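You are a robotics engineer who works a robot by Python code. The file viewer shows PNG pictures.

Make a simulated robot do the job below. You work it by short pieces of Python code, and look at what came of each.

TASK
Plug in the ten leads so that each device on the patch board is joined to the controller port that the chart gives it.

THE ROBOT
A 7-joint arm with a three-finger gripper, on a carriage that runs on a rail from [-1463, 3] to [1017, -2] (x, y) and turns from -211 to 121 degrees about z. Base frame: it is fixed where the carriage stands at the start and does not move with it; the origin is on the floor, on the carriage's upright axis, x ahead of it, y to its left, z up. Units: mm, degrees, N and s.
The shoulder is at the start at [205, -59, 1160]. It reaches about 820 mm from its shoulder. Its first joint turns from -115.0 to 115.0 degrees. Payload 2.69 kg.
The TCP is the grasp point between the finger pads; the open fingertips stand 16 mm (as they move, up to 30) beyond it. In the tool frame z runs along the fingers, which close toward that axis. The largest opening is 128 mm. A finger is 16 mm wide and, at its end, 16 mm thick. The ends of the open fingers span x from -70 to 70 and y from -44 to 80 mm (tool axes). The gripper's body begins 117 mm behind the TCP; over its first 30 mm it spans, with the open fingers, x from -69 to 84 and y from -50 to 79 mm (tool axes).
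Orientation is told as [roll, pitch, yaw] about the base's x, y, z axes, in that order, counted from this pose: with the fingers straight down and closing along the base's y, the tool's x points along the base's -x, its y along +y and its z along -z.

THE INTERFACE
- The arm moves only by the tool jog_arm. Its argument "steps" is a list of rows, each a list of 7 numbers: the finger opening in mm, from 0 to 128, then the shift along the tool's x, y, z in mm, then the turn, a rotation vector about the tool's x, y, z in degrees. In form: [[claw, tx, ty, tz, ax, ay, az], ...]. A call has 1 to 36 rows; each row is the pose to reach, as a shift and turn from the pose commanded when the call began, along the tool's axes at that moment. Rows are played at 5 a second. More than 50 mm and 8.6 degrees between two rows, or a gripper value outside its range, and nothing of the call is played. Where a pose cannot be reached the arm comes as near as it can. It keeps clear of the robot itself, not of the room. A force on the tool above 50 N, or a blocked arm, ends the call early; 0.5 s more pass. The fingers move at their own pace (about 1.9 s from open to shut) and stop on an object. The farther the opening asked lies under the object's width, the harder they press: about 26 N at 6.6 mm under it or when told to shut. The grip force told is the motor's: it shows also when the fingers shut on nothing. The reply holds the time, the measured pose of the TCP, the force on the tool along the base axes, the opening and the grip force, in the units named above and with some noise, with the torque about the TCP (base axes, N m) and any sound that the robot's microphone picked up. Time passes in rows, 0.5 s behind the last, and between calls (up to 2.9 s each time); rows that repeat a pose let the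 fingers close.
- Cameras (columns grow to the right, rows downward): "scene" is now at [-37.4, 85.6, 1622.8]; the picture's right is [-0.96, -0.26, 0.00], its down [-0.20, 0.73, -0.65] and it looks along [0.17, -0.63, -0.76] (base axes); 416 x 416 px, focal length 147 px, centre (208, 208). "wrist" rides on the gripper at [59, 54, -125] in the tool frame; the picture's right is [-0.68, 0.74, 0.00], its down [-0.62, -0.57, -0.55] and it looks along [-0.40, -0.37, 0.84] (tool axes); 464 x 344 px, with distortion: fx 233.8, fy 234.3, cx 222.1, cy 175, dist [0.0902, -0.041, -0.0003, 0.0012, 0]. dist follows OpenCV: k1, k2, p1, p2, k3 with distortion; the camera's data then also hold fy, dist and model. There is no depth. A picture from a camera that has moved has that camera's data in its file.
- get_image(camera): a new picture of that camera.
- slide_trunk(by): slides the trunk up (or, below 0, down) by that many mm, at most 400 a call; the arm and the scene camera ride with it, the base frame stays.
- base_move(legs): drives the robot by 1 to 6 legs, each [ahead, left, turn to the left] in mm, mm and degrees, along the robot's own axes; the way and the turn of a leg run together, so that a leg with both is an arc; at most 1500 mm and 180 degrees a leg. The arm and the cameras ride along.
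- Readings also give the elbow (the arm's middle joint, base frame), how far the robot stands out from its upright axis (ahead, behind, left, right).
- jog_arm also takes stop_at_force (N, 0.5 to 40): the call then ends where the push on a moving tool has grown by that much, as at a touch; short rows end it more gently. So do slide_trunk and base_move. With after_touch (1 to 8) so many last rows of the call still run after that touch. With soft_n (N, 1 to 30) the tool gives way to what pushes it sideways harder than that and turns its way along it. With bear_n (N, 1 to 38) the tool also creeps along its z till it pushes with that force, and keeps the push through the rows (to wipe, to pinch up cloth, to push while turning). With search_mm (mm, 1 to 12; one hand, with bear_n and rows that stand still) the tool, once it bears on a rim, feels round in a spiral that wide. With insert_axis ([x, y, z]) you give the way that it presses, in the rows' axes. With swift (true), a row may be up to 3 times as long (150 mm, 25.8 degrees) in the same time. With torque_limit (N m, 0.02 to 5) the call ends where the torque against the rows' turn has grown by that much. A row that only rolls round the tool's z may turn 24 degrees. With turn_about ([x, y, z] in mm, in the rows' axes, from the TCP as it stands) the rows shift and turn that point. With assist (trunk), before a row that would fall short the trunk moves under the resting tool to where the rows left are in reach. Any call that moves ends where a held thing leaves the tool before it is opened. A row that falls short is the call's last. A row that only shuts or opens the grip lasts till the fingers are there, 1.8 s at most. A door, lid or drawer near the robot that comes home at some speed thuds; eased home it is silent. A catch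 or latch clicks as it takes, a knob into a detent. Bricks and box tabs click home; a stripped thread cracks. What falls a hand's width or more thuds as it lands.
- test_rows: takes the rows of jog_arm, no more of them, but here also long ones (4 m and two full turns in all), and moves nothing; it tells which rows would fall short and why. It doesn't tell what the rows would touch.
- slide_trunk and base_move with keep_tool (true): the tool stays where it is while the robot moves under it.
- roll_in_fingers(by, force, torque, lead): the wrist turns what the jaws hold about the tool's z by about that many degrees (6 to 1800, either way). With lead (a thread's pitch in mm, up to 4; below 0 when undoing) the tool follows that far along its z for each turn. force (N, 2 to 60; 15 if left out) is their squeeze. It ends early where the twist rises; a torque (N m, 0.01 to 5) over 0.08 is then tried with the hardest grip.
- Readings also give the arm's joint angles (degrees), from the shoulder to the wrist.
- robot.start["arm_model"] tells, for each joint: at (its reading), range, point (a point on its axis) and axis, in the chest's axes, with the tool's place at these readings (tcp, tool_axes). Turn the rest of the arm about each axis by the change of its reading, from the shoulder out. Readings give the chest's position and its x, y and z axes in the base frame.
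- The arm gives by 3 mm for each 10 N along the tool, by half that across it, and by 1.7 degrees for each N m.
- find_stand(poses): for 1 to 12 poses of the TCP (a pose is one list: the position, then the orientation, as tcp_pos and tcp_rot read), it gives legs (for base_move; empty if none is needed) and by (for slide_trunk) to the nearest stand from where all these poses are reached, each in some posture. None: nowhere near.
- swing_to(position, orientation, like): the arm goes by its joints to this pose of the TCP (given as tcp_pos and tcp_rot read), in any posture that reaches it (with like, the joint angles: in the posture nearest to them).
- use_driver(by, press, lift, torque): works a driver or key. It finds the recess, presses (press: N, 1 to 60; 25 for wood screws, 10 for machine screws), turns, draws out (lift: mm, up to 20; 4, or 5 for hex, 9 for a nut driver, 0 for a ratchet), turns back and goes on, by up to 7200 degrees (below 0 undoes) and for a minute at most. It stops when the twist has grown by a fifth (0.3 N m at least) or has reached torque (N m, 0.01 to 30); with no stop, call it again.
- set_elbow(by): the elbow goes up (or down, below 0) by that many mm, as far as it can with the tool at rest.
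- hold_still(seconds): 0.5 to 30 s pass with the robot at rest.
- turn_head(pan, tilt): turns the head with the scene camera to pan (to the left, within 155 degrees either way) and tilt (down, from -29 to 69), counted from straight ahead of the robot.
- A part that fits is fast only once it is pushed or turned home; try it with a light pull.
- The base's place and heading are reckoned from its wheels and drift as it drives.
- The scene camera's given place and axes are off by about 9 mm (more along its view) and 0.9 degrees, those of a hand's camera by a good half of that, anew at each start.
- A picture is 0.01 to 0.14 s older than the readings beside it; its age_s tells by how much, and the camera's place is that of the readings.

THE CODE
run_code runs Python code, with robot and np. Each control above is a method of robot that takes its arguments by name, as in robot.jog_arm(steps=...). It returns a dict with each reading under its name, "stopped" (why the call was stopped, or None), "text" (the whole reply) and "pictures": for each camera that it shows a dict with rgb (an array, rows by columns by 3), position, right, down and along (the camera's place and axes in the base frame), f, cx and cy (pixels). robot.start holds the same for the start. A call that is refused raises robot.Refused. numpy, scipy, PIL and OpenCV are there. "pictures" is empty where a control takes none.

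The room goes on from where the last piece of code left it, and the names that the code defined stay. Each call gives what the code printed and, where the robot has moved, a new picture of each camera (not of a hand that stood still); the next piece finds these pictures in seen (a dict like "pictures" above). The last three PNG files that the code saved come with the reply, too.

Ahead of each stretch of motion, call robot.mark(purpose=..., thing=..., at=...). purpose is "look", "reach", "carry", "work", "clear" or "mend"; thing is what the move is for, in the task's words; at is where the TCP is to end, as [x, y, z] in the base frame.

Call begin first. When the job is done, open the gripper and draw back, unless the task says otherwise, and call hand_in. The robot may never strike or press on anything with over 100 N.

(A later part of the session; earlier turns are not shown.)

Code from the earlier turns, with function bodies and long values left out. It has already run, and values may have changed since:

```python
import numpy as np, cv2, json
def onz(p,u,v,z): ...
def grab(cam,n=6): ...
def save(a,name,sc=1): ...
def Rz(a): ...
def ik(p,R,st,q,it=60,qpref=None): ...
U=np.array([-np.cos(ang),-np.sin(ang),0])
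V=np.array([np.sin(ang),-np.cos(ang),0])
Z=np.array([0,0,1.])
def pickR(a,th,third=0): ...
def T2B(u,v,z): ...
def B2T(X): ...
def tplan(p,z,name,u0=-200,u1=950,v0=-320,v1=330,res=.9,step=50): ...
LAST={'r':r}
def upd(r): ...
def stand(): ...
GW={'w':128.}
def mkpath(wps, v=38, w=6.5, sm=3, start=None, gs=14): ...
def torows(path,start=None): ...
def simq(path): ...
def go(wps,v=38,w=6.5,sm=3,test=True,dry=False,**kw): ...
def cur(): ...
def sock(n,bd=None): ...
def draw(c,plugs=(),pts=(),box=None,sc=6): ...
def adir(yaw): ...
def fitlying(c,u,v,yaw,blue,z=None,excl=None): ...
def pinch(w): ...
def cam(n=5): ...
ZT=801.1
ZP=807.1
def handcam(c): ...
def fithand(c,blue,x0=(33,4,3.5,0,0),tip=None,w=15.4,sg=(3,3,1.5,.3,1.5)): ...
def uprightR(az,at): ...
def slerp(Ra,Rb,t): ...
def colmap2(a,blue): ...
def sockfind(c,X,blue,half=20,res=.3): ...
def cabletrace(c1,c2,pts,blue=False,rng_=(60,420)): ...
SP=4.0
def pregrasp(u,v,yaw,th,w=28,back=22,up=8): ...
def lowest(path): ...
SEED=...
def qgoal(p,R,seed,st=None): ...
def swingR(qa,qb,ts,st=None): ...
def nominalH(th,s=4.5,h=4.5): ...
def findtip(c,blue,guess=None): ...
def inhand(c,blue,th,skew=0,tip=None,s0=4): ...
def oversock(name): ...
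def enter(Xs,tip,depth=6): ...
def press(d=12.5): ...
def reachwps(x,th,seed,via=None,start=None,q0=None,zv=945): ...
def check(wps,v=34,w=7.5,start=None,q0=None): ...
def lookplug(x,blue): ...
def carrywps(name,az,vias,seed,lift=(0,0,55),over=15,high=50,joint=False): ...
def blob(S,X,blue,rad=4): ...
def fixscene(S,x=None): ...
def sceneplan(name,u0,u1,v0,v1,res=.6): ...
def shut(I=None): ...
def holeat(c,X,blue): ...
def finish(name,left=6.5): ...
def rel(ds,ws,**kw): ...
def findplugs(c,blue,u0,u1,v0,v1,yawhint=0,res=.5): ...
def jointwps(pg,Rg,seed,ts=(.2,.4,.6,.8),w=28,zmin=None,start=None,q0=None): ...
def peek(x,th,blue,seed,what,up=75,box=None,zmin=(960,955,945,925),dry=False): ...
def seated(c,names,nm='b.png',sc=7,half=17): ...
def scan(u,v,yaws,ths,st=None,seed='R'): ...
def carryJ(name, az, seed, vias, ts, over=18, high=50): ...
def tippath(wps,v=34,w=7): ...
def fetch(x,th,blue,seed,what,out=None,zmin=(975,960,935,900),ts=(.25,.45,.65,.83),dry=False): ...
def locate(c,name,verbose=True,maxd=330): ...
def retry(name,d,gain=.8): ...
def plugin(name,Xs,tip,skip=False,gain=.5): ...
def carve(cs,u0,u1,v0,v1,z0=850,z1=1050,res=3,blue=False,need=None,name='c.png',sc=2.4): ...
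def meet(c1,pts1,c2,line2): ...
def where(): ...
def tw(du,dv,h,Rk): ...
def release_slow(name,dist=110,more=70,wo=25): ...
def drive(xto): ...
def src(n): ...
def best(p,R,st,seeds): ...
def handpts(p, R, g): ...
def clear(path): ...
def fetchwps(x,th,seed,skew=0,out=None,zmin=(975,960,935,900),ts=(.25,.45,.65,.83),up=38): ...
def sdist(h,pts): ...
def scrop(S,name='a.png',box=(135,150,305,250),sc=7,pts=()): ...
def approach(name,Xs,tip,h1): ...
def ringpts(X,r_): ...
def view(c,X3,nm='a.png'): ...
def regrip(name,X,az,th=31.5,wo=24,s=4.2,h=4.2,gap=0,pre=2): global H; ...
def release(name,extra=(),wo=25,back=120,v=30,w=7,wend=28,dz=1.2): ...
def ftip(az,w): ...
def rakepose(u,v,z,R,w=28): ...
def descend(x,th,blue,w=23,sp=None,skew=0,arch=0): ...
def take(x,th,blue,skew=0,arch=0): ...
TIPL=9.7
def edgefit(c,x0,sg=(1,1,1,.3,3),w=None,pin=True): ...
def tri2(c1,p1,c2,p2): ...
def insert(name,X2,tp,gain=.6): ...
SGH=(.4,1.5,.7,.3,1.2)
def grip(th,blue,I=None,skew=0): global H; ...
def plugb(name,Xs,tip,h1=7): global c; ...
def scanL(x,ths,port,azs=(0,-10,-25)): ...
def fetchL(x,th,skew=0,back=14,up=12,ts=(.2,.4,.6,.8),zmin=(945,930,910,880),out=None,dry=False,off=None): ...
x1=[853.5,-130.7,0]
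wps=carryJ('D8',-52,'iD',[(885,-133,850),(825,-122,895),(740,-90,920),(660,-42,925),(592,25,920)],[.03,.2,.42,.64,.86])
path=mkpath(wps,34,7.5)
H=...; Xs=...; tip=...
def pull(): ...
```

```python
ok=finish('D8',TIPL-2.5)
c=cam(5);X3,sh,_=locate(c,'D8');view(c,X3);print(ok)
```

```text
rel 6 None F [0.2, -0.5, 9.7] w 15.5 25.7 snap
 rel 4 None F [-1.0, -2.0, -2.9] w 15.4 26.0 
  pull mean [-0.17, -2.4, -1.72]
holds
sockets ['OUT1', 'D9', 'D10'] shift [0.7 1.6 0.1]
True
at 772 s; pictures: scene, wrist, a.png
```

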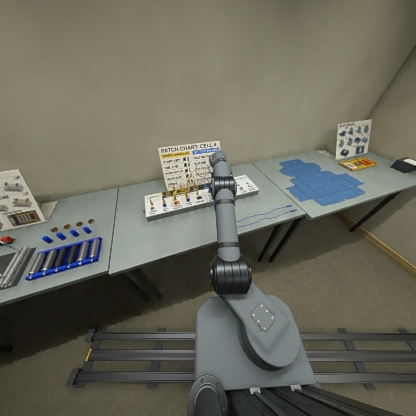

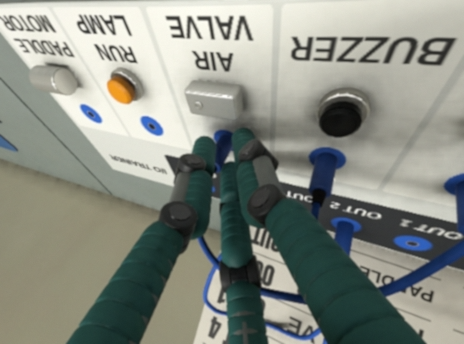

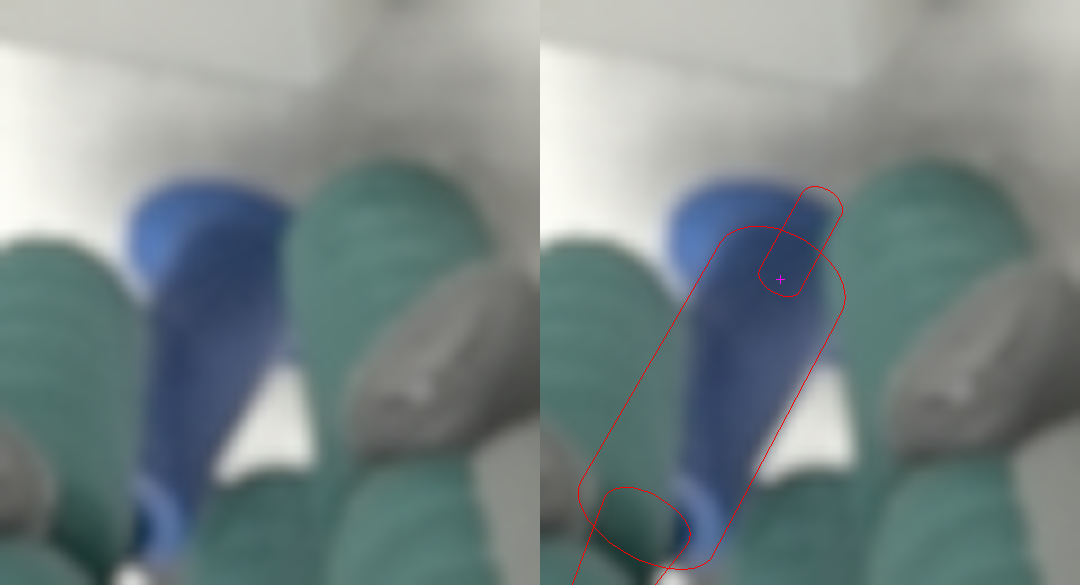

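```python
p,R=cur()
print(robot.test_rows(steps=torows([(p-160*R[:,2]-30*V,R,28)],(p,R)))['text'])
r=release('D8',extra=[(p-160*R[:,2]-30*V,R,28)],back=125,dz=1)
c=cam();save(c['rgb'],'a.png',2);S=sceneplan('b.png',200,800,-280,100,res=.6)
```

```text
every row is in reach
released 11 None [-0.4, 0.1, -0.8] None [-53.2, 53.2, 38.2, 53.8, -41.0, 73.9, -70.2]
at 777 s; pictures: scene, wrist, a.png, b.png
```

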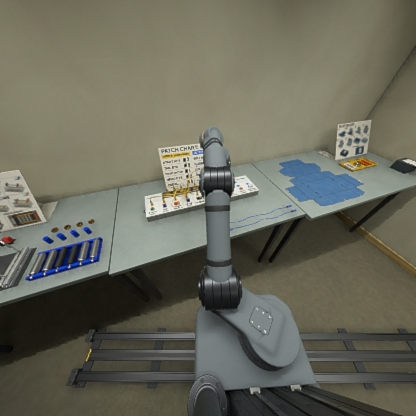

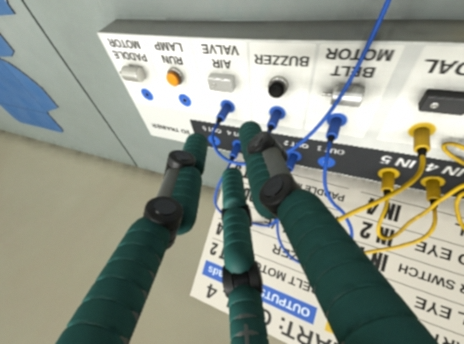

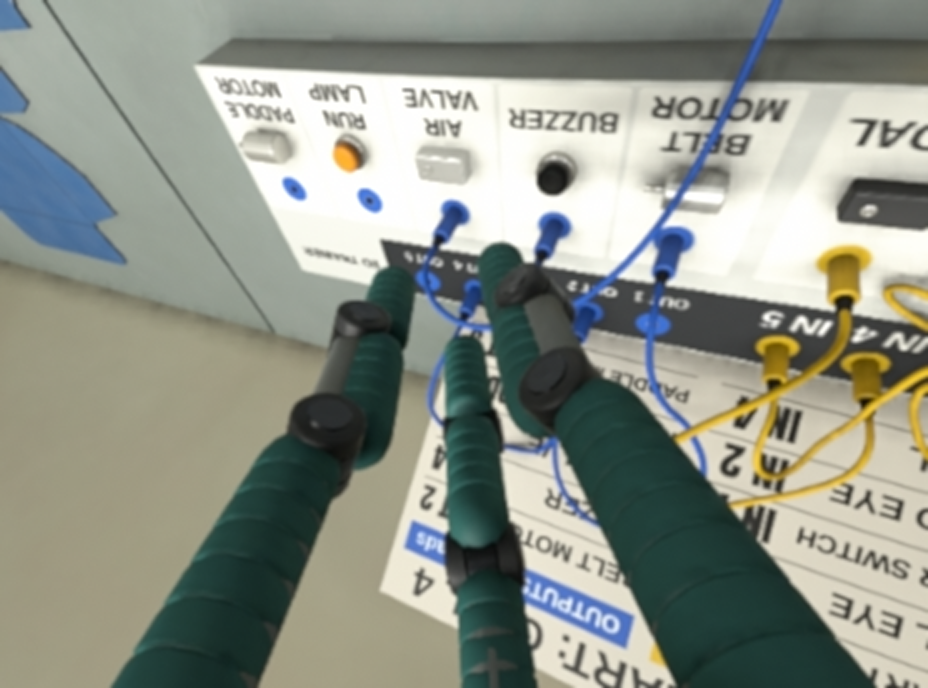

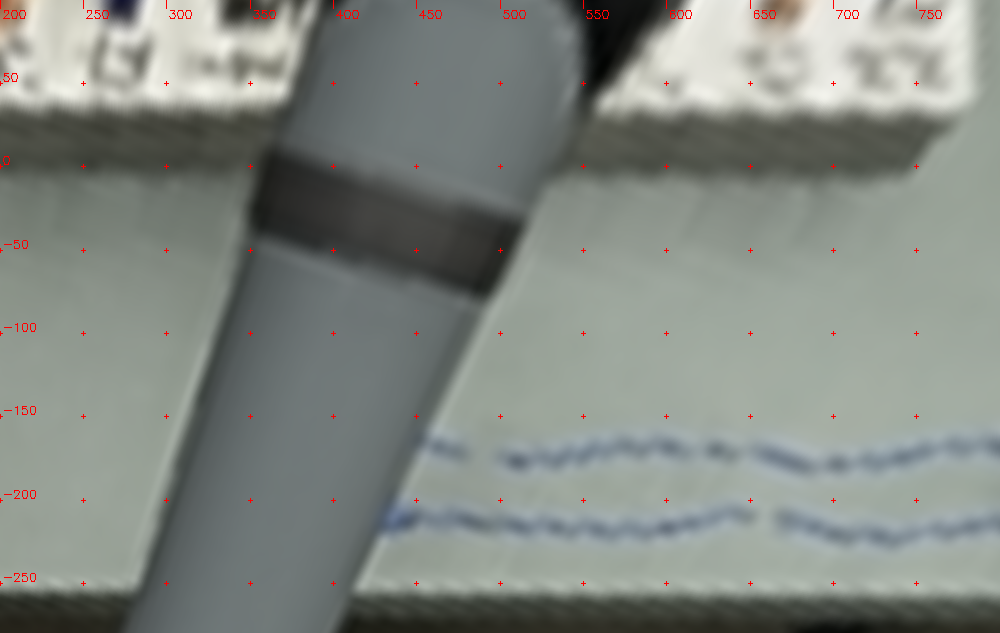

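```python
def peek(x,th,blue,seed,what,up=75,box=None,zmin=(960,955,945,925),dry=False):
    x=np.array(x,float);pp,Rp=pregrasp(*x,th);wps=jointwps(pp+up*Z-10*Rp[:,2],Rp,seed,zmin=zmin)
    robot.mark(purpose='reach',thing=what,at=list(pregrasp(*x,th,back=0,up=0)[0]))
    if not check(wps) or dry: print(lowest(mkpath(wps,34,7.5))[::2]);return
    go(wps,v=34,w=7.5);c=cam();box=box or (x[0]-110,x[0]+130,x[1]-110,x[1]+110)
    L=findplugs(c,blue,*box,yawhint=x[2]);print(L);tplan(c,ZP,'c.png',*box,res=.4,step=50);return L
L=peek((385,-135,205),50,True,'L','blue lead, free plug',up=65,zmin=(975,960,940,920))
```

```text
13 rows; every row is in reach | end [  -8.   18.   56.   46.  -30.  141. -105.] err 0.1 step [ 7.  7.  2.  3.  3. 10.  4.]
go 13 rows; stopped None err 3.2 mm 0.7 deg F [0.1, -0.1, -0.1] w 27.6 0.0 q [-7.8, 17.6, 55.5, 48.3, -28.5, 139.0, -103.6] chest 1029.0
[(array([ 396.21, -136.17,  257.72]), 0.25), (array([ 442.15, -167.76,  179.59]), 0.12), (array([ 441.86, -211.01,  179.65]), 0.13)]
at 780 s; pictures: scene, wrist, c.png
```

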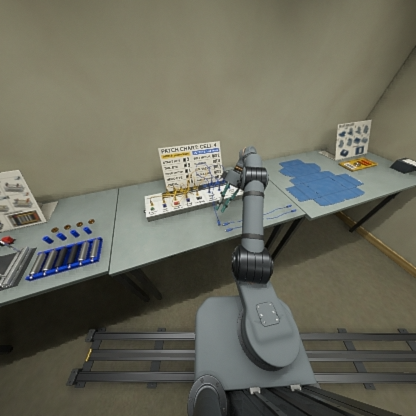

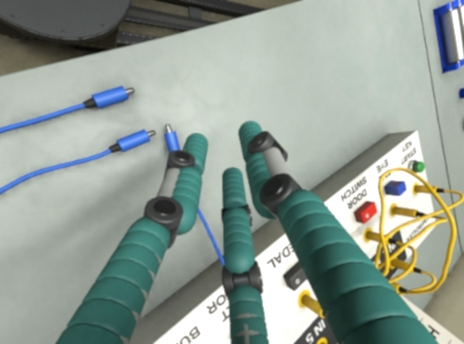

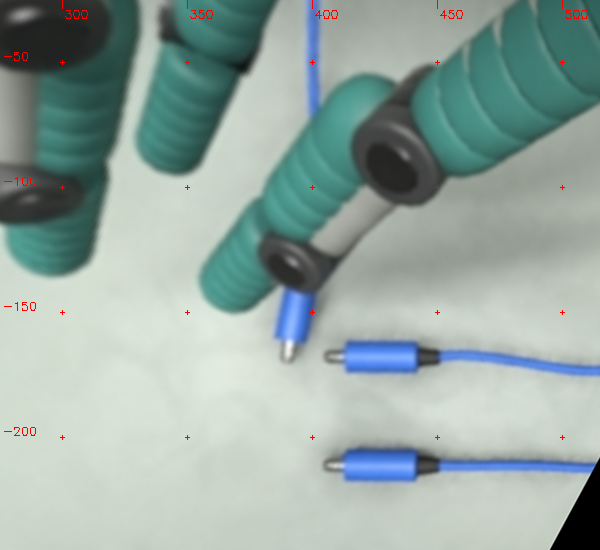

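```python
c=cam(8);xq,e=fitlying(c,395.5,-133.5,261,True);print(xq,e)
xq=np.array([395.3,-133.5,261.])
qn=np.array(LAST['r']['joint angles'])
def pickpose(x,th,sp,skew=0,w=28,up=0,back=0):
    Rp=pickR(adir(x[2]+skew),th);return T2B(x[0],x[1],ZT+8)+sp*adir(x[2])+up*Z-back*Rp[:,2]-Rp@pinch(w),Rp
p,R=cur()
for th,sp,sk in ((48,2.5,-6),(52,2,-6),(58,4,-6),(62,12,-6),(66,12,-6),(66,12,-14),(70,12,-6)):
    pp,Rp=pickpose(xq,th,sp,sk);q,e=ik(pp,Rp,stand(),qn,it=150);pp2,_=pickpose(xq,th,sp,sk,up=22);q2,e2=ik(pp2,Rp,stand(),q,it=150)
    print(th,sp,sk,q.round(),round(e,1),round(e2,1),robot.test_rows(steps=torows([(pp2,Rp,28),(pp,Rp,28)],(p,R)))['text'][:150])
```

```text
[ 396.32 -136.02  257.45] 0.2515796644566391
48 2.5 -6 [   1.  -10.   77.   24.  -69.  164. -156.] 20.6 22.7 would fall short: row 1, 2 (row 1: joint 6 at its end (1 is at the shoulder); short by 50.0 mm and 34.0 degrees; no clear posture reaches the last pos
52 2 -6 [  -1.   -8.   77.   21.  -70.  164. -157.] 8.0 10.1 would fall short: row 1, 2 (row 1: joint 6 at its end (1 is at the shoulder); short by 44.0 mm and 30.0 degrees; no clear posture reaches the last pos
58 4 -6 [   1.  -11.   66.   44.  -41.  128. -128.] 0.2 0.1 every row is in reach
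62 12 -6 [ -13.    7.   56.   62.  -33.  109. -122.] 0.0 0.0 every row is in reach
66 12 -6 [ -20.   16.   51.   70.  -30.   99. -119.] 0.0 0.0 every row is in reach
66 12 -14 [ -23.   22.   52.   69.  -28.  100. -115.] 0.0 0.0 every row is in reach
70 12 -6 [ -26.   24.   48.   76.  -27.   91. -117.] 0.0 0.0 every row is in reach
at 780 s; pictures: scene, wrist
```

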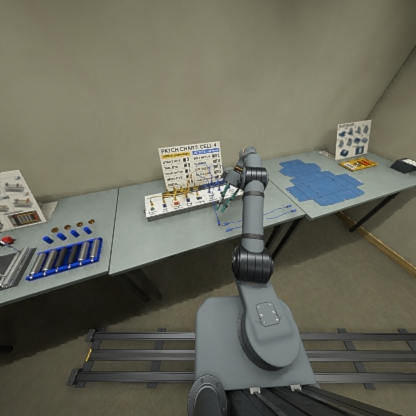

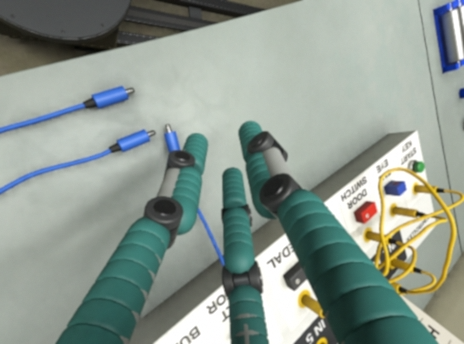

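```python
pp,Rp=pickpose(xq,60,10,-4,up=14,back=8)
p,R=cur();wps=[((p+pp)/2+8*Z,slerp(R,Rp,.65),28),(pp,Rp,28)]
robot.mark(purpose='reach',thing='blue lead, free plug',at=list(pickpose(xq,60,10,-4)[0]))
print(lowest(mkpath(wps,30,7))[::2])
if check(wps,30,7):
    r=go(wps,v=30,w=7);x2,e=lookplug(xq,True)
    if e<.15:
        I=descend(x2,60,True,sp=10,skew=-3)
```

```text
[[391, -112, 903], [410, -147, 896], [413, -146, 884], [414, -145, 868], [414, -144, 838], [413, -144, 830]]
11 rows; every row is in reach | end [   1.  -11.   60.   51.  -40.  124. -127.] err 0.2 step [3. 6. 2. 5. 5. 9. 6.]
go 11 rows; stopped None err 2.4 mm 0.6 deg F [0.7, -0.2, 0.2] w 27.6 0.1 q [-1.7, -8.0, 58.5, 52.0, -39.7, 122.7, -127.1] chest 1029.0
plug [ 393.07 -133.69  260.42] 0.11 pinch [ 393.69 -138.37  831.93]
touch: stopped in row 8: F [-0.2, 0.3, 0.7] {'s': 11.28, 'lat': 0.92, 'dyaw': 3.67, 'z': 810.55, 'e': 0.15} [-1.3, -8.6, 59.5, 55.8, -35.8, 116.2, -123.5]
at 785 s; pictures: scene, wrist, a.png, b.png
```

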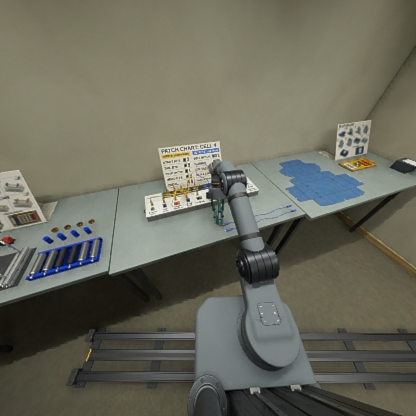

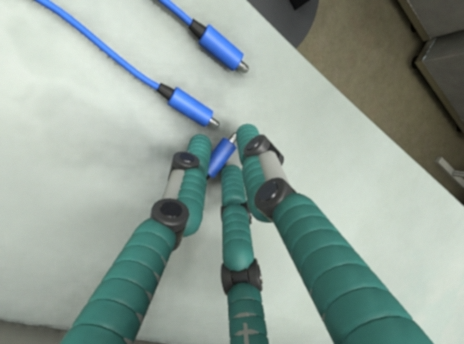

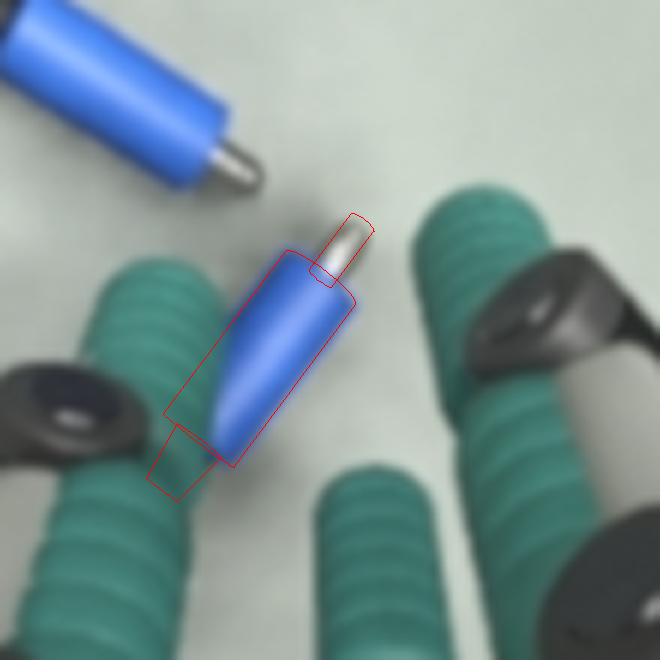

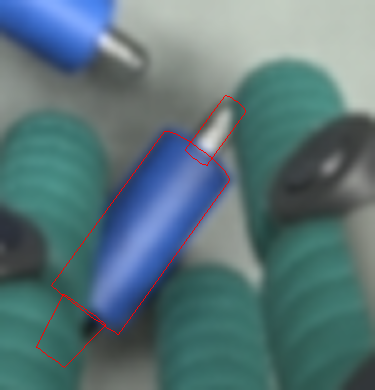

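```python
r=rel([-Z*.5,-Z*.8,-Z*.8],[17,8,8])
if 12<r['width']<19:
    p,R=cur();w=r['width'];P0=p+R@pinch(w);x0=LAST['x'];xt=np.array([325,-130,192.])
    Rt_=Rz(xt[2]-x0[2])@R;P1=T2B(xt[0],xt[1],P0[2])+11*adir(xt[2])
    wps=[]
    for f,dz in ((.03,5),(.5,8),(.95,5),(1,.3)):
        Rk=slerp(R,Rt_,f);wps.append((P0+(P1-P0)*f+dz*Z-Rk@pinch(w),Rk,8))
    robot.mark(purpose='carry',thing='blue lead, free plug: turn it on the table',at=list(wps[-1][0]))
    if check(wps,22,7.5):
        r=go(wps,v=22,w=7.5);c=cam();t,R=c['tool'];print(B2T(t+R@pinch(w)));save(c['rgb'],'a.png',2)
```

```text
rel 3 None F [-0.2, -1.0, 2.6] w 15.5 18.2 
13 rows; every row is in reach | end [ -7.   6.  40.  98.  13.  70. -64.] err 0.2 step [1. 2. 3. 6. 5. 6. 7.]
go 13 rows; stopped None err 1.7 mm 0.4 deg F [-0.2, -0.7, 0.4] w 15.5 19.1 q [-6.4, 5.3, 40.1, 98.1, 12.4, 70.2, -64.3] chest 1029.0
[ 315.77 -131.76  810.81]
at 795 s; pictures: scene, wrist, a.png
```

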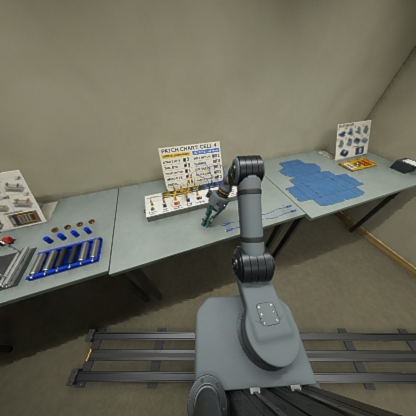

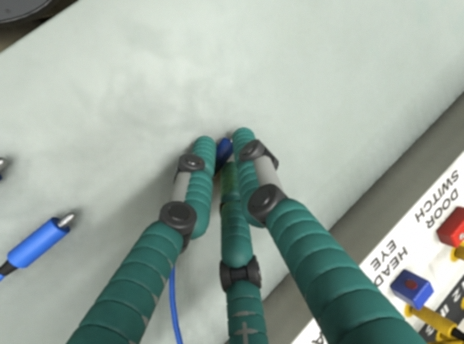

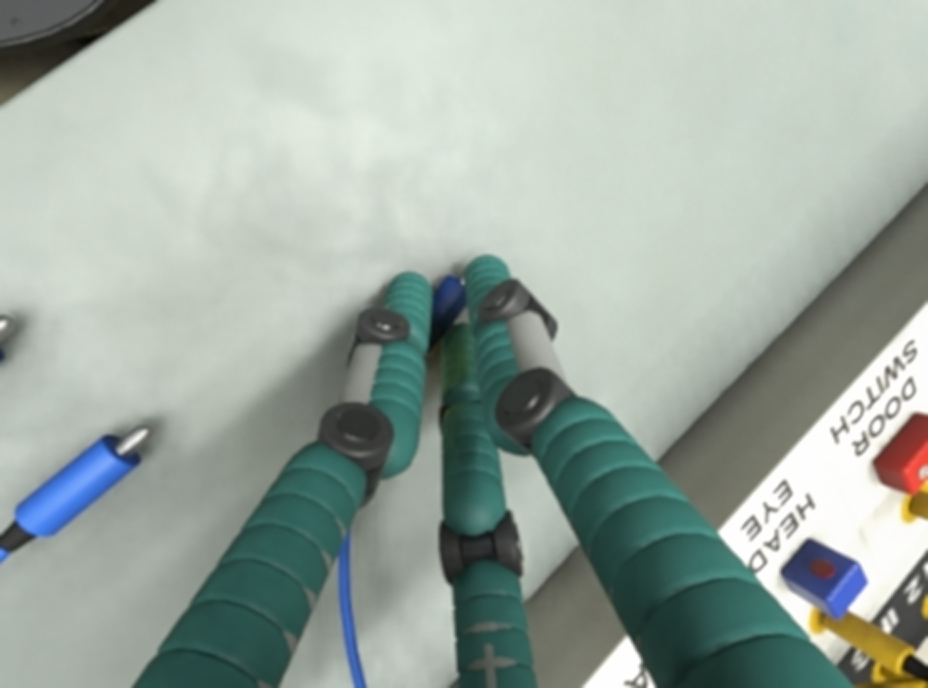

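```python
p,R=cur();P0=p+R@pinch(15.5);Rn=pickR(adir(197),38);P1=T2B(325,-130,ZT+8)+0*adir(195)+8*Z
path=[(p,R,20),(p,R,26)];GW['w']=26
path+=mkpath([(P1-Rn@pinch(26),Rn,26)],v=20,w=6.5,sm=1.5,start=(p,R))
robot.mark(purpose='reach',thing='blue lead, free plug',at=list(P1-8*Z-Rn@pinch(26)))
print(robot.test_rows(steps=torows(path,(p,R)))['text'],lowest(path))
r=upd(robot.jog_arm(steps=torows(path,(p,R))));print(r['stopped'],r['force'])
x2,e=lookplug([325,-130,197],True)
```

```text
every row is in reach [[314, -116, 810], [315, -113, 809], [315, -113, 809], [316, -113, 811], [317, -113, 813], [318, -113, 815], [319, -113, 817], [320, -113, 817]]
None [0.8, -0.2, -0.2]
plug [ 322.58 -125.42  226.84] 0.1 pinch [ 325.85 -129.15  814.41]
at 799 s; pictures: scene, wrist, a.png
```

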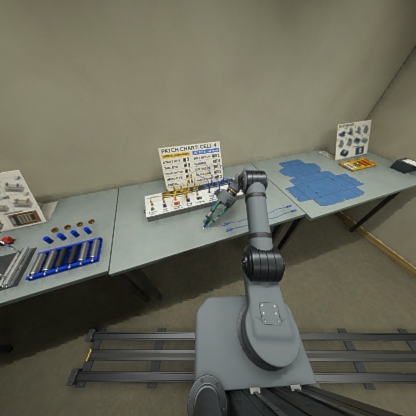

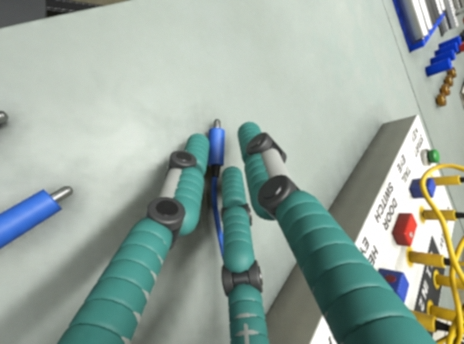

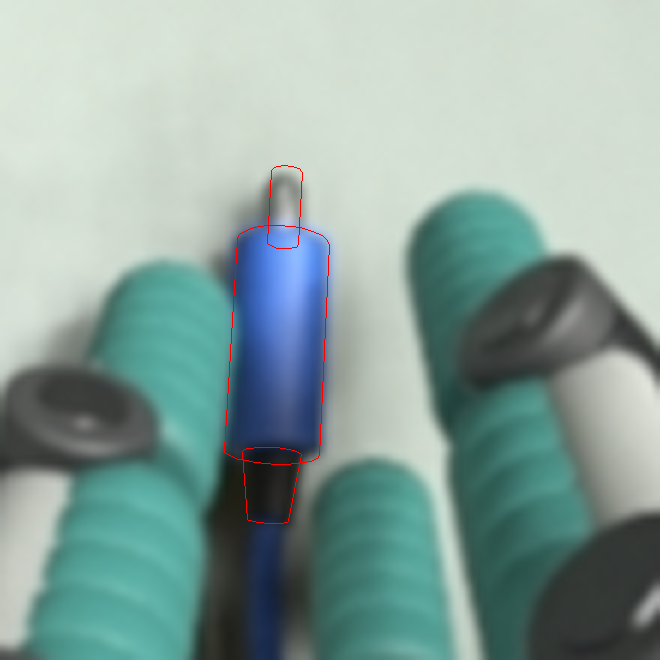

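```python
p,R=cur();qn=np.array(LAST['r']['joint angles'])
for th in (42,44,46,48,50):
  for sk in (0,-3):
    pp,Rp=pickpose(x2,th,3,sk,w=23);q,e=ik(pp,Rp,stand(),qn,it=150);pp2,_=pickpose(x2,th,1,sk,up=6,w=23);q2,e2=ik(pp2,Rp,stand(),q,it=150)
    print(th,sk,q.round(),round(e,1),round(e2,1),robot.test_rows(steps=torows([(pp2,Rp,23),(pp-4*Z,Rp,23)],(p,R)))['text'][:130])
for dx in (-150,-80,80,150):
    st_=(stand()[0]+dx,)+stand()[1:];pp,Rp=pickpose(x2,44,3,0,w=23);q,e=ik(pp,Rp,st_,qn,it=150);print(dx,q.round(),round(e,1))
```

```text
42 0 [ -10.    7.   81.   22.  -50.  164. -131.] 8.3 9.7 would fall short: row 1, 2 (row 1: joint 6 at its end (1 is at the shoulder); short by 3.0 mm and 4.0 degrees; no clear posture re
42 -3 [  -3.   -1.   83.   19.  -47.  164. -127.] 2.5 3.7 every row is in reach
44 0 [  -4.   -1.   82.   19.  -49.  164. -129.] 2.2 3.4 every row is in reach
44 -3 [   0.   -6.   78.   27.  -34.  149. -114.] 0.2 0.2 every row is in reach
46 0 [  -0.   -6.   77.   28.  -35.  147. -115.] 0.1 0.2 every row is in reach
46 -3 [   2.   -9.   74.   36.  -26.  137. -106.] 0.1 0.1 every row is in reach
48 0 [   2.  -10.   72.   37.  -28.  135. -107.] 0.2 0.1 every row is in reach
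48 -3 [   3.  -10.   70.   42.  -22.  129. -102.] 0.0 0.0 every row is in reach
50 0 [   2.  -11.   69.   43.  -23.  128. -103.] 0.1 0.0 every row is in reach
50 -3 [  2. -10.  67.  48. -19. 122. -99.] 0.0 0.0 every row is in reach
-150 [ -12.   -6.   84.   13.  -26.  148. -100.] 28.4
-80 [ -18.    9.   82.   19.  -38.  155. -116.] 14.3
80 [   5.   -4.   78.   27.  -48.  158. -131.] 0.2
150 [   9.   -1.   78.   27.  -59.  164. -144.] 1.8
at 799 s; pictures: scene, wrist
```

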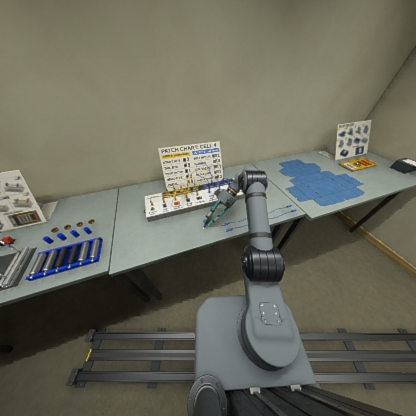

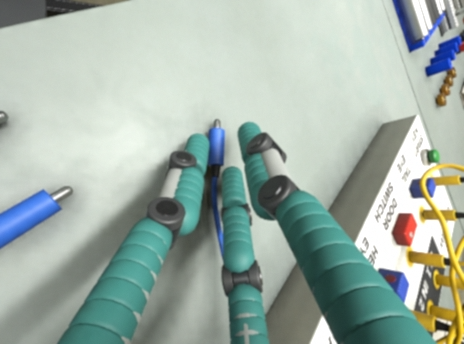

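```python
I=descend(x2,45,True,sp=2.5,skew=-2.5);LAST['I']=I
def shut(I=None,sp=None,tol=(1.7,1.8)):
    d=np.zeros(3);sp=SP if sp is None else sp
    if I is not None and not(sp-tol[0]<I['s']<sp+tol[1]): d=(sp-I['s'])*I['a']
    pre=[d+.5*Z,d+.3*Z,d] if np.linalg.norm(d)>0 else []
    return rel(pre+[d-Z*.7,d-Z*1.3,d-Z*1.3],[GW['w']]*len(pre)+[17,6,6])
if I['ok']:
    r=shut(I,2.6,(.9,.9));c=cam(8);H=edgefit(c,(45,2.6,4.3,0,I['dyaw']),sg=SGH);save(LAST['ef'],'a.png')
```

```text
touch: stopped in row 15 F [0.2, -0.5, 0.5] {'s': 2.12, 'lat': 2.43, 'dyaw': 4.82, 'z': 810.07, 'e': 0.09} [1.7, -7.8, 74.8, 33.4, -28.9, 140.6, -109.0]
 rel 3 None F [0.0, 0.4, 3.1] w 16.0 23.5 
edgefit 43 11 [44.9   2.06  2.9  -0.54  5.82] [-0.22 -0.29] rms 0.18 [ 3.08 14.97 48.72] [237.04 121.92]
at 810 s; pictures: scene, wrist, b.png, a.png
```

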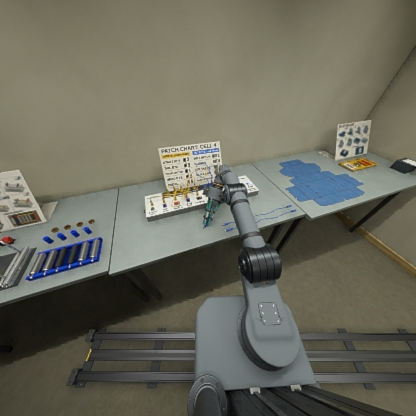

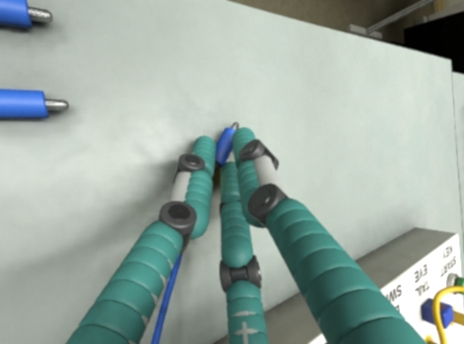

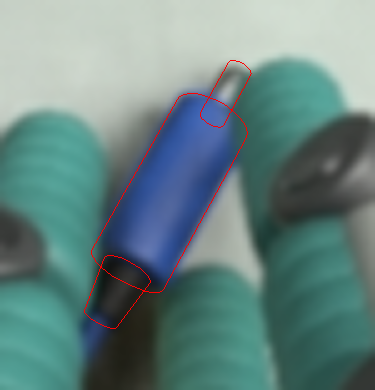

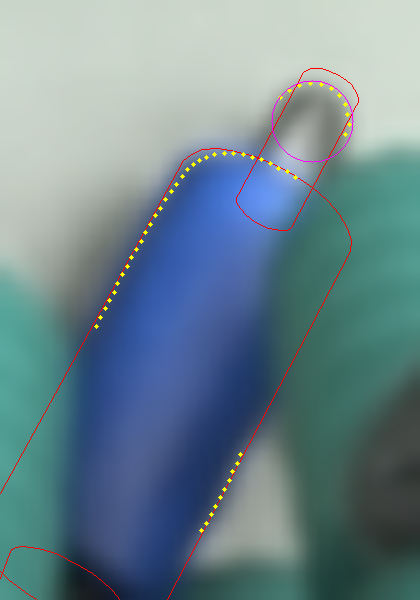

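```python
wps=carrywps('OUT1',-28,[((305,-115,895),.3),((325,-50,915),.7),((350,25,905),1),((374,92,882),1),((402,143,872),1)],'iP',lift=(0,0,45),over=18,high=19)
wps=wps[:-2]+wps[-1:]
path=mkpath(wps,30,7.5);print(clear(path)[::2]);print(tippath(wps,30));print(check(wps,30,7.5));print(simq(path)[0][::3].round())
S=fixscene(grab('scene',10));scrop(S,'a.png',box=(160,140,260,220),sc=10,pts=[T2B(374,92,882),T2B(402,143,872),T2B(374,92,920),T2B(402,143,910)])
```

```text
[(12, 64, 63), (49, 103, 62), (83, 168, 42), (110, 263, 10), (124, None, -24), (136, None, -35), (137, None, -21), (129, 82, 10), (116, 69, 53), (101, 54, 104), (90, 43, 151), (87, 40, 164)]
[[297, -156, 809], [297, -154, 845], [300, -139, 870], [304, -118, 891], [311, -95, 899], [319, -71, 907], [327, -44, 913], [339, -9, 908], [352, 31, 902], [371, 82, 886], [395, 131, 874], [413, 164, 866]]
23 rows; every row is in reach | end [  7. -29.  48.  73. -49.  25. -32.] err 0.2 step [ 4.  7.  7.  7. 17. 12. 19.]
False
[[   1.   -7.   76.   31.  -31.  143. -110.]
 [   3.  -11.   64.   38.  -30.  140. -107.]
 [   9.  -24.   44.   57.  -19.  109.  -89.]
 [  14.  -38.   30.   75.  -18.   79.  -72.]
 [  17.  -49.   23.   92.  -30.   50.  -48.]
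 [  21.  -58.   27.  102.  -72.   32.   -1.]
 [  16.  -45.   38.   88.  -67.   27.   -9.]
 [   7.  -29.   48.   73.  -50.   25.  -32.]]
at 813 s; pictures: scene, wrist, a.png
```

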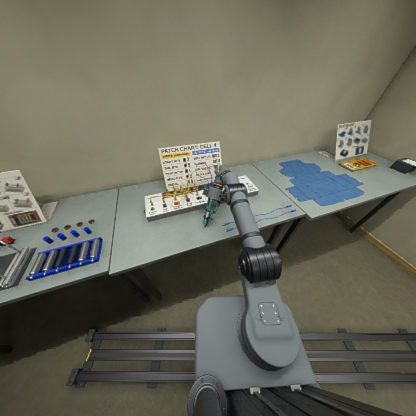

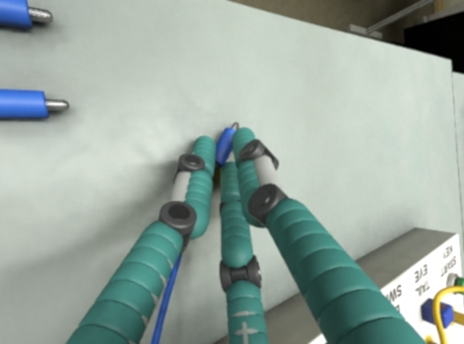

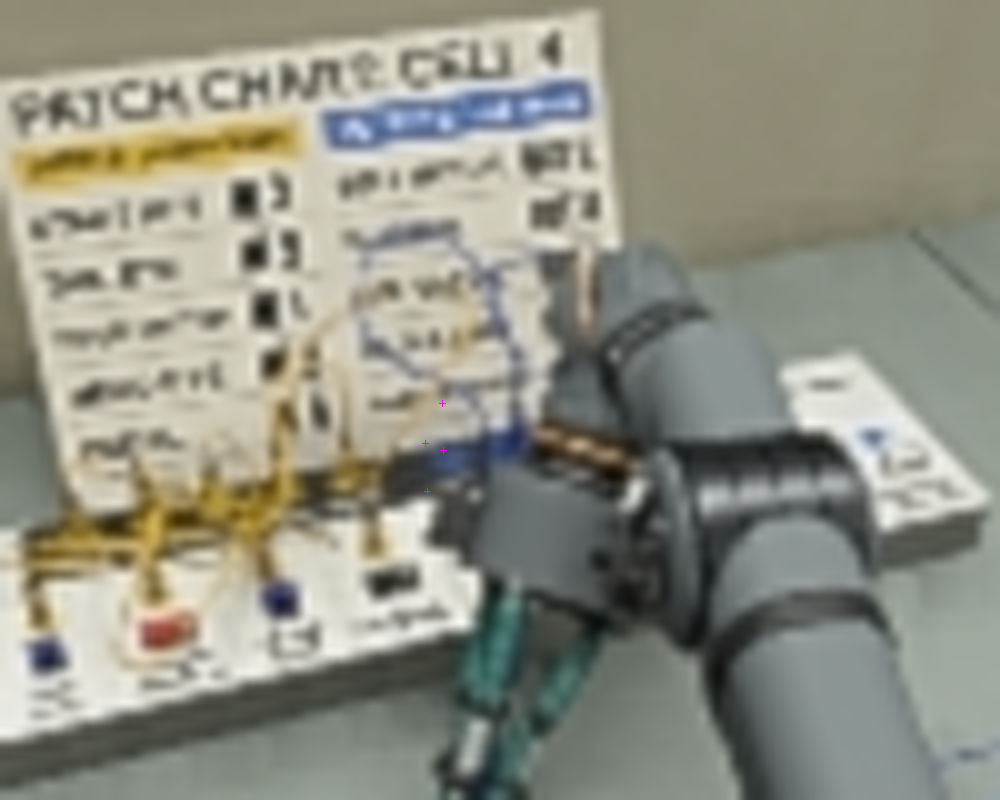

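```python
for az in (5,10,15,20):
    Ri=uprightR(az,H['a']);print(az,[ (q.round().astype(int).tolist(),round(e,1)) for q,e in [qgoal(sock('OUT1')+h*Z-Ri@H['tip'],Ri,'iP') for h in (-10,40)]],np.degrees(np.arctan2(-Ri[:,2]@U,Ri[:,2]@V)).round())
wps=carrywps('OUT1',13,[((325,-122,890),.25),((385,-65,920),.6),((450,15,915),.9),((448,85,893),1),((427,138,874),1)],'iP',lift=(3,0,45),over=18,high=19)
wps=wps[:-2]+wps[-1:]
path=mkpath(wps,30,7.5);print(clear(path)[::2]);print(tippath(wps,30));print(check(wps,30,7.5));print(simq(path)[0][::3].round())
```

```text
5 [([-5, 4, 51, 72, 48, 31, -167], np.float64(0.1)), ([-7, 6, 47, 68, 36, 38, -156], np.float64(0.2))] 17.0
10 [([-4, 4, 54, 67, 44, 38, -170], np.float64(0.0)), ([-4, 5, 50, 63, 34, 45, -162], np.float64(0.1))] 22.0
15 [([1, 0, 57, 60, 40, 45, -172], np.float64(0.2)), ([-2, 3, 53, 56, 31, 53, -166], np.float64(0.0))] 27.0
20 [([8, -8, 61, 51, 34, 53, -172], np.float64(0.1)), ([0, 2, 58, 46, 27, 62, -169], np.float64(0.2))] 32.0
[(13, 64, 63), (50, 104, 62), (80, 162, 48), (105, 214, 24), (122, 365, -7), (139, None, -25), (143, None, -26), (139, 99, 3), (127, 81, 47), (108, 61, 100), (91, 44, 150), (87, 40, 163)]
[[297, -156, 809], [300, -154, 846], [312, -140, 870], [326, -122, 889], [348, -101, 900], [371, -80, 911], [395, -53, 918], [424, -18, 916], [447, 20, 912], [447, 76, 896], [431, 128, 878], [415, 164, 866]]
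23 rows; every row is in reach | end [  26.  -34.   60.   48.   26.   46. -150.] err 0.2 step [ 6.  6.  6.  6.  8. 10.  8.]
True
[[   1.   -7.   76.   31.  -31.  143. -111.]
 [   2.   -9.   67.   34.  -35.  147. -115.]
 [  11.  -21.   51.   48.  -22.  120. -110.]
 [  21.  -32.   39.   62.  -12.   95. -112.]
 [  32.  -42.   32.   73.    0.   70. -120.]
 [  44.  -51.   36.   77.   21.   47. -142.]
 [  42.  -49.   49.   64.   33.   41. -155.]
 [  26.  -34.   59.   48.   27.   45. -150.]]
at 816 s; pictures: scene, wrist
```

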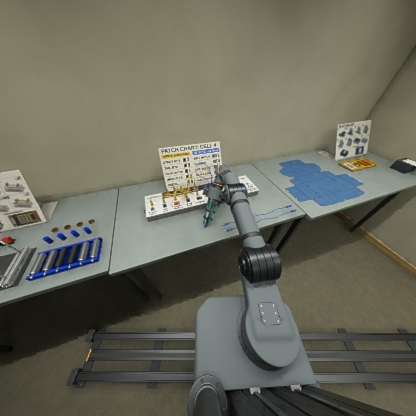

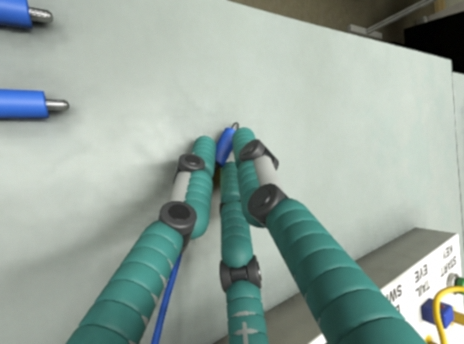

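```python
wps=carrywps('OUT1',13,[((325,-122,890),.25),((385,-65,920),.6),((445,5,917),.9),((453,55,903),1)],'iP',lift=(3,0,45),over=18,high=19)
rest=wps[-1:];wps=wps[:-2]
if check(wps,30,7.5):
    r=go(wps,v=30,w=7.5);c=cam();t,R=c['tool']
    save(draw(c,[],[sock('OUT1'),t+R@H['tip'],T2B(448,85,893),T2B(427,138,874)],sc=2),'a.png');S=fixscene(grab('scene',6));scrop(S,'b.png',box=(170,130,270,230),sc=8)
    Hc=edgefit(c,H['x'],sg=(.7,1,.7,.3,1.2));save(LAST['ef'],'c.png')
```

```text
19 rows; every row is in reach | end [  51.  -57.   42.   74.   38.   39. -160.] err 0.2 step [ 5.  4.  6.  6.  9. 10. 10.]
go 19 rows; stopped None err 4.1 mm 0.3 deg F [0.4, -0.1, -0.4] w 15.7 23.5 q [50.1, -57.2, 41.5, 75.7, 38.2, 37.6, -160.5] chest 1028.3
edgefit 47 4 [45.03  2.37  3.03 -0.5   5.93] [-0.23  2.41] rms 0.21 [ 3.15 14.8  48.51] [236.82 122.11]
at 825 s; pictures: scene, wrist, a.png, b.png, c.png
```

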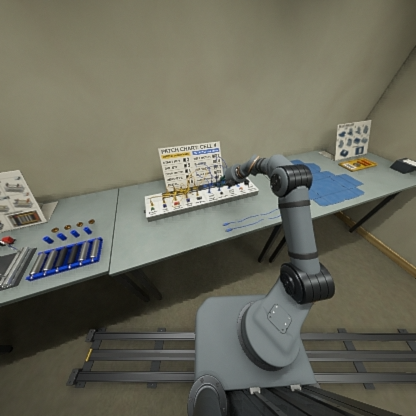

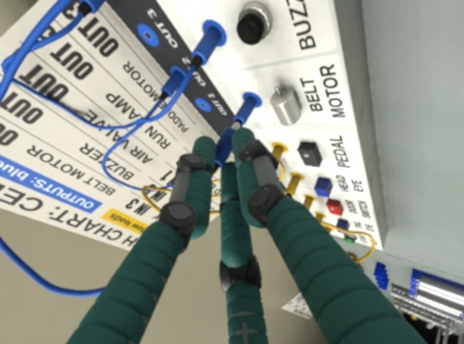

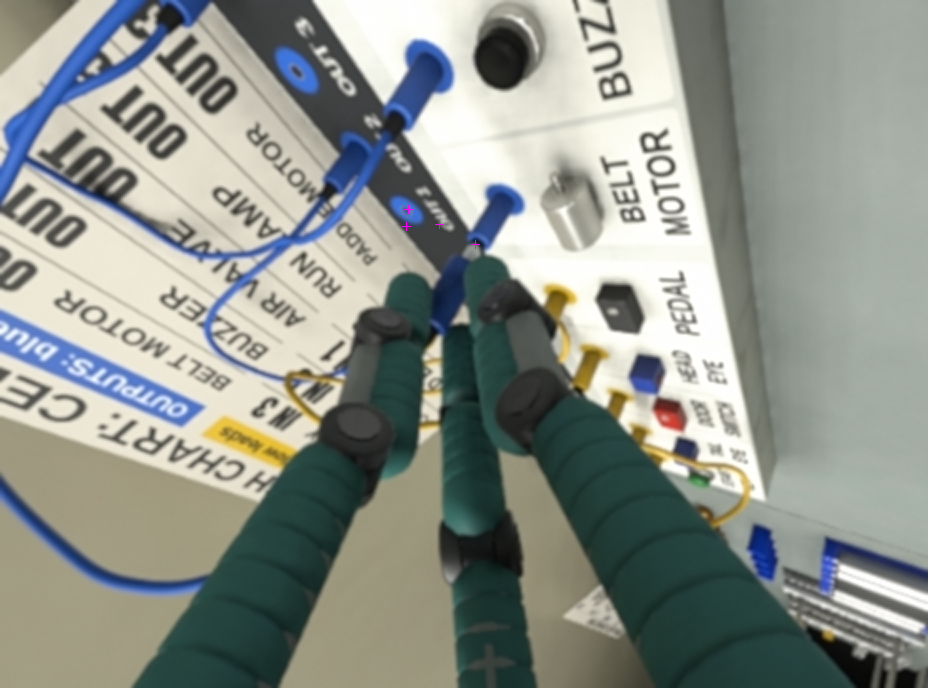

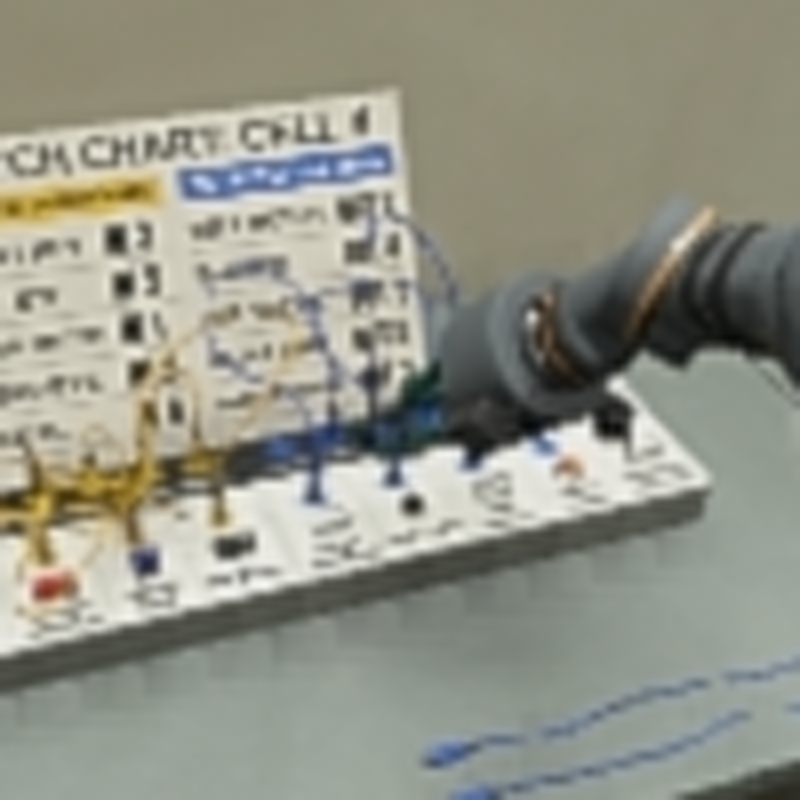

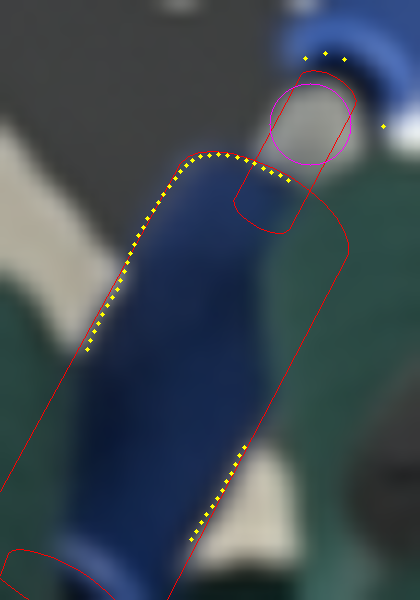

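```python
Ri=rest[0][1]
wps=[(T2B(444,95,890)-Ri@H['tip'],Ri,6),(T2B(425,141,873)-Ri@H['tip'],Ri,6),rest[0]]
if check(wps,22):
    r=go(wps,v=22,w=7.5)
    c=cam(10);H=edgefit(c,H['x'],sg=(.7,1,.7,.3,1.2));save(LAST['ef'],'a.png')
    c,Xs,tip=oversock('OUT1')
```

```text
9 rows; every row is in reach | end [  25.  -33.   59.   49.   27.   45. -151.] err 0.2 step [5. 5. 3. 5. 2. 2. 2.]
go 9 rows; stopped None err 2.7 mm 0.2 deg F [0.2, 0.5, -0.6] w 15.7 22.5 q [25.8, -33.7, 59.2, 49.5, 27.6, 44.6, -151.3] chest 1028.3
edgefit 44 4 [44.86  2.69  2.85 -0.64  5.05] [-0.07 -0.26] rms 0.22 [ 2.44 14.65 48.27] [237.29 122.99]
no sockets seen
hole [414.05 165.37 847.78] False tip [413.77 164.15 863.78] axis [ 0.01  0.01 -1.  ]
at 832 s; pictures: scene, wrist, a.png, b.png
```

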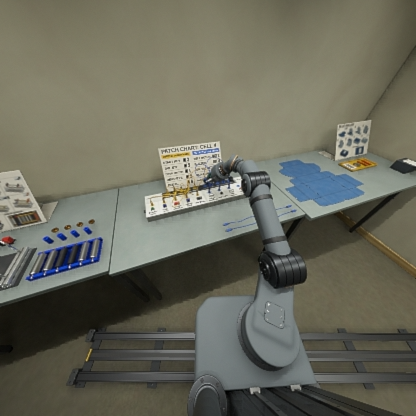

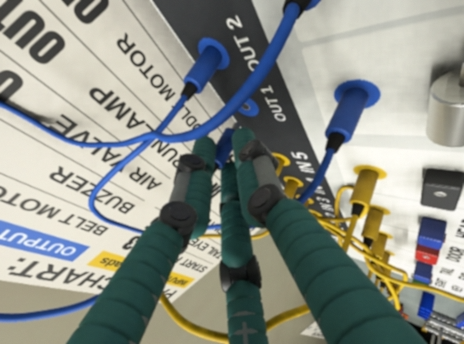

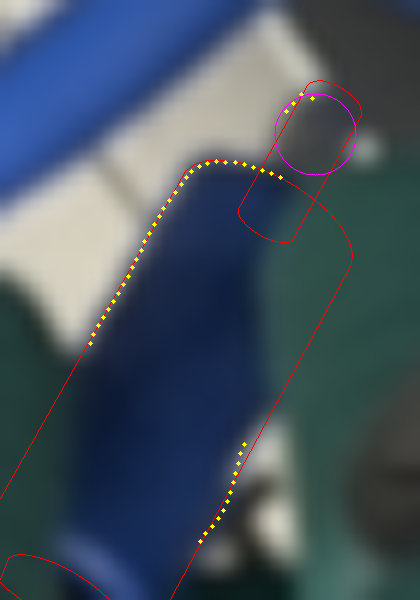

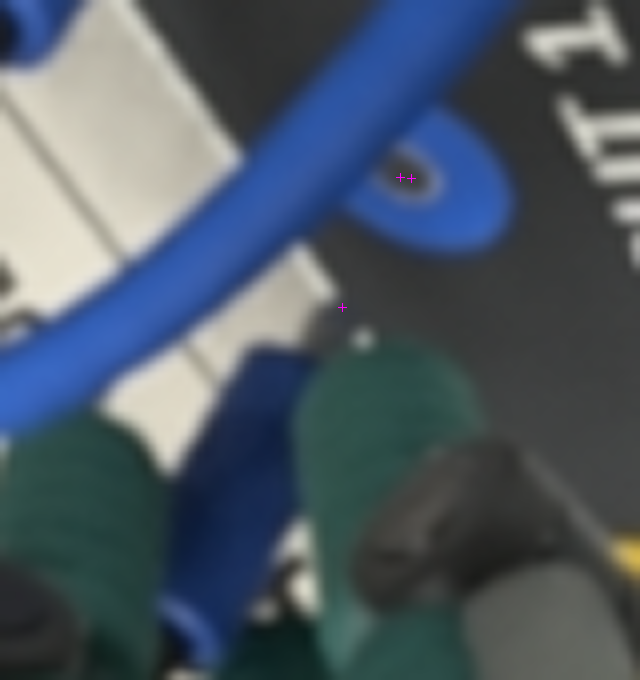

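```python
Xh=onz(c,245.35,106.15,848.3);X3,dark=holeat(c,Xh,True);print(B2T(Xh),B2T(X3),dark)
Xs=(Xh+X3)/2 if np.linalg.norm(Xh-X3)<1.5 else Xh
c,X2,tp,ok=approach('OUT1',Xs,tip,7)
X3,dark=holeat(c,Xs,True);print('dot',B2T(X3),dark,'tip',B2T(tp))
save(draw(c,[],[Xs,X3,tp,tp*[1,1,0]+Xs[2]*Z],box=(215,95,270,150),sc=11),'b.png')
```

```text
[415.05 163.75 848.3 ] [415.07 164.28 848.3 ] 0.58882785
 rel 4 None F [-0.4, 0.2, -0.5] w 15.7 23.5 
no sockets seen
off [-0.8  1.6 -7.8] False vs first [ 0.2  0.3 -7.3]
dot [412.74 162.1  848.3 ] 0.17334008 tip [414.87 163.73 855.58]
at 836 s; pictures: scene, wrist, b.png
```

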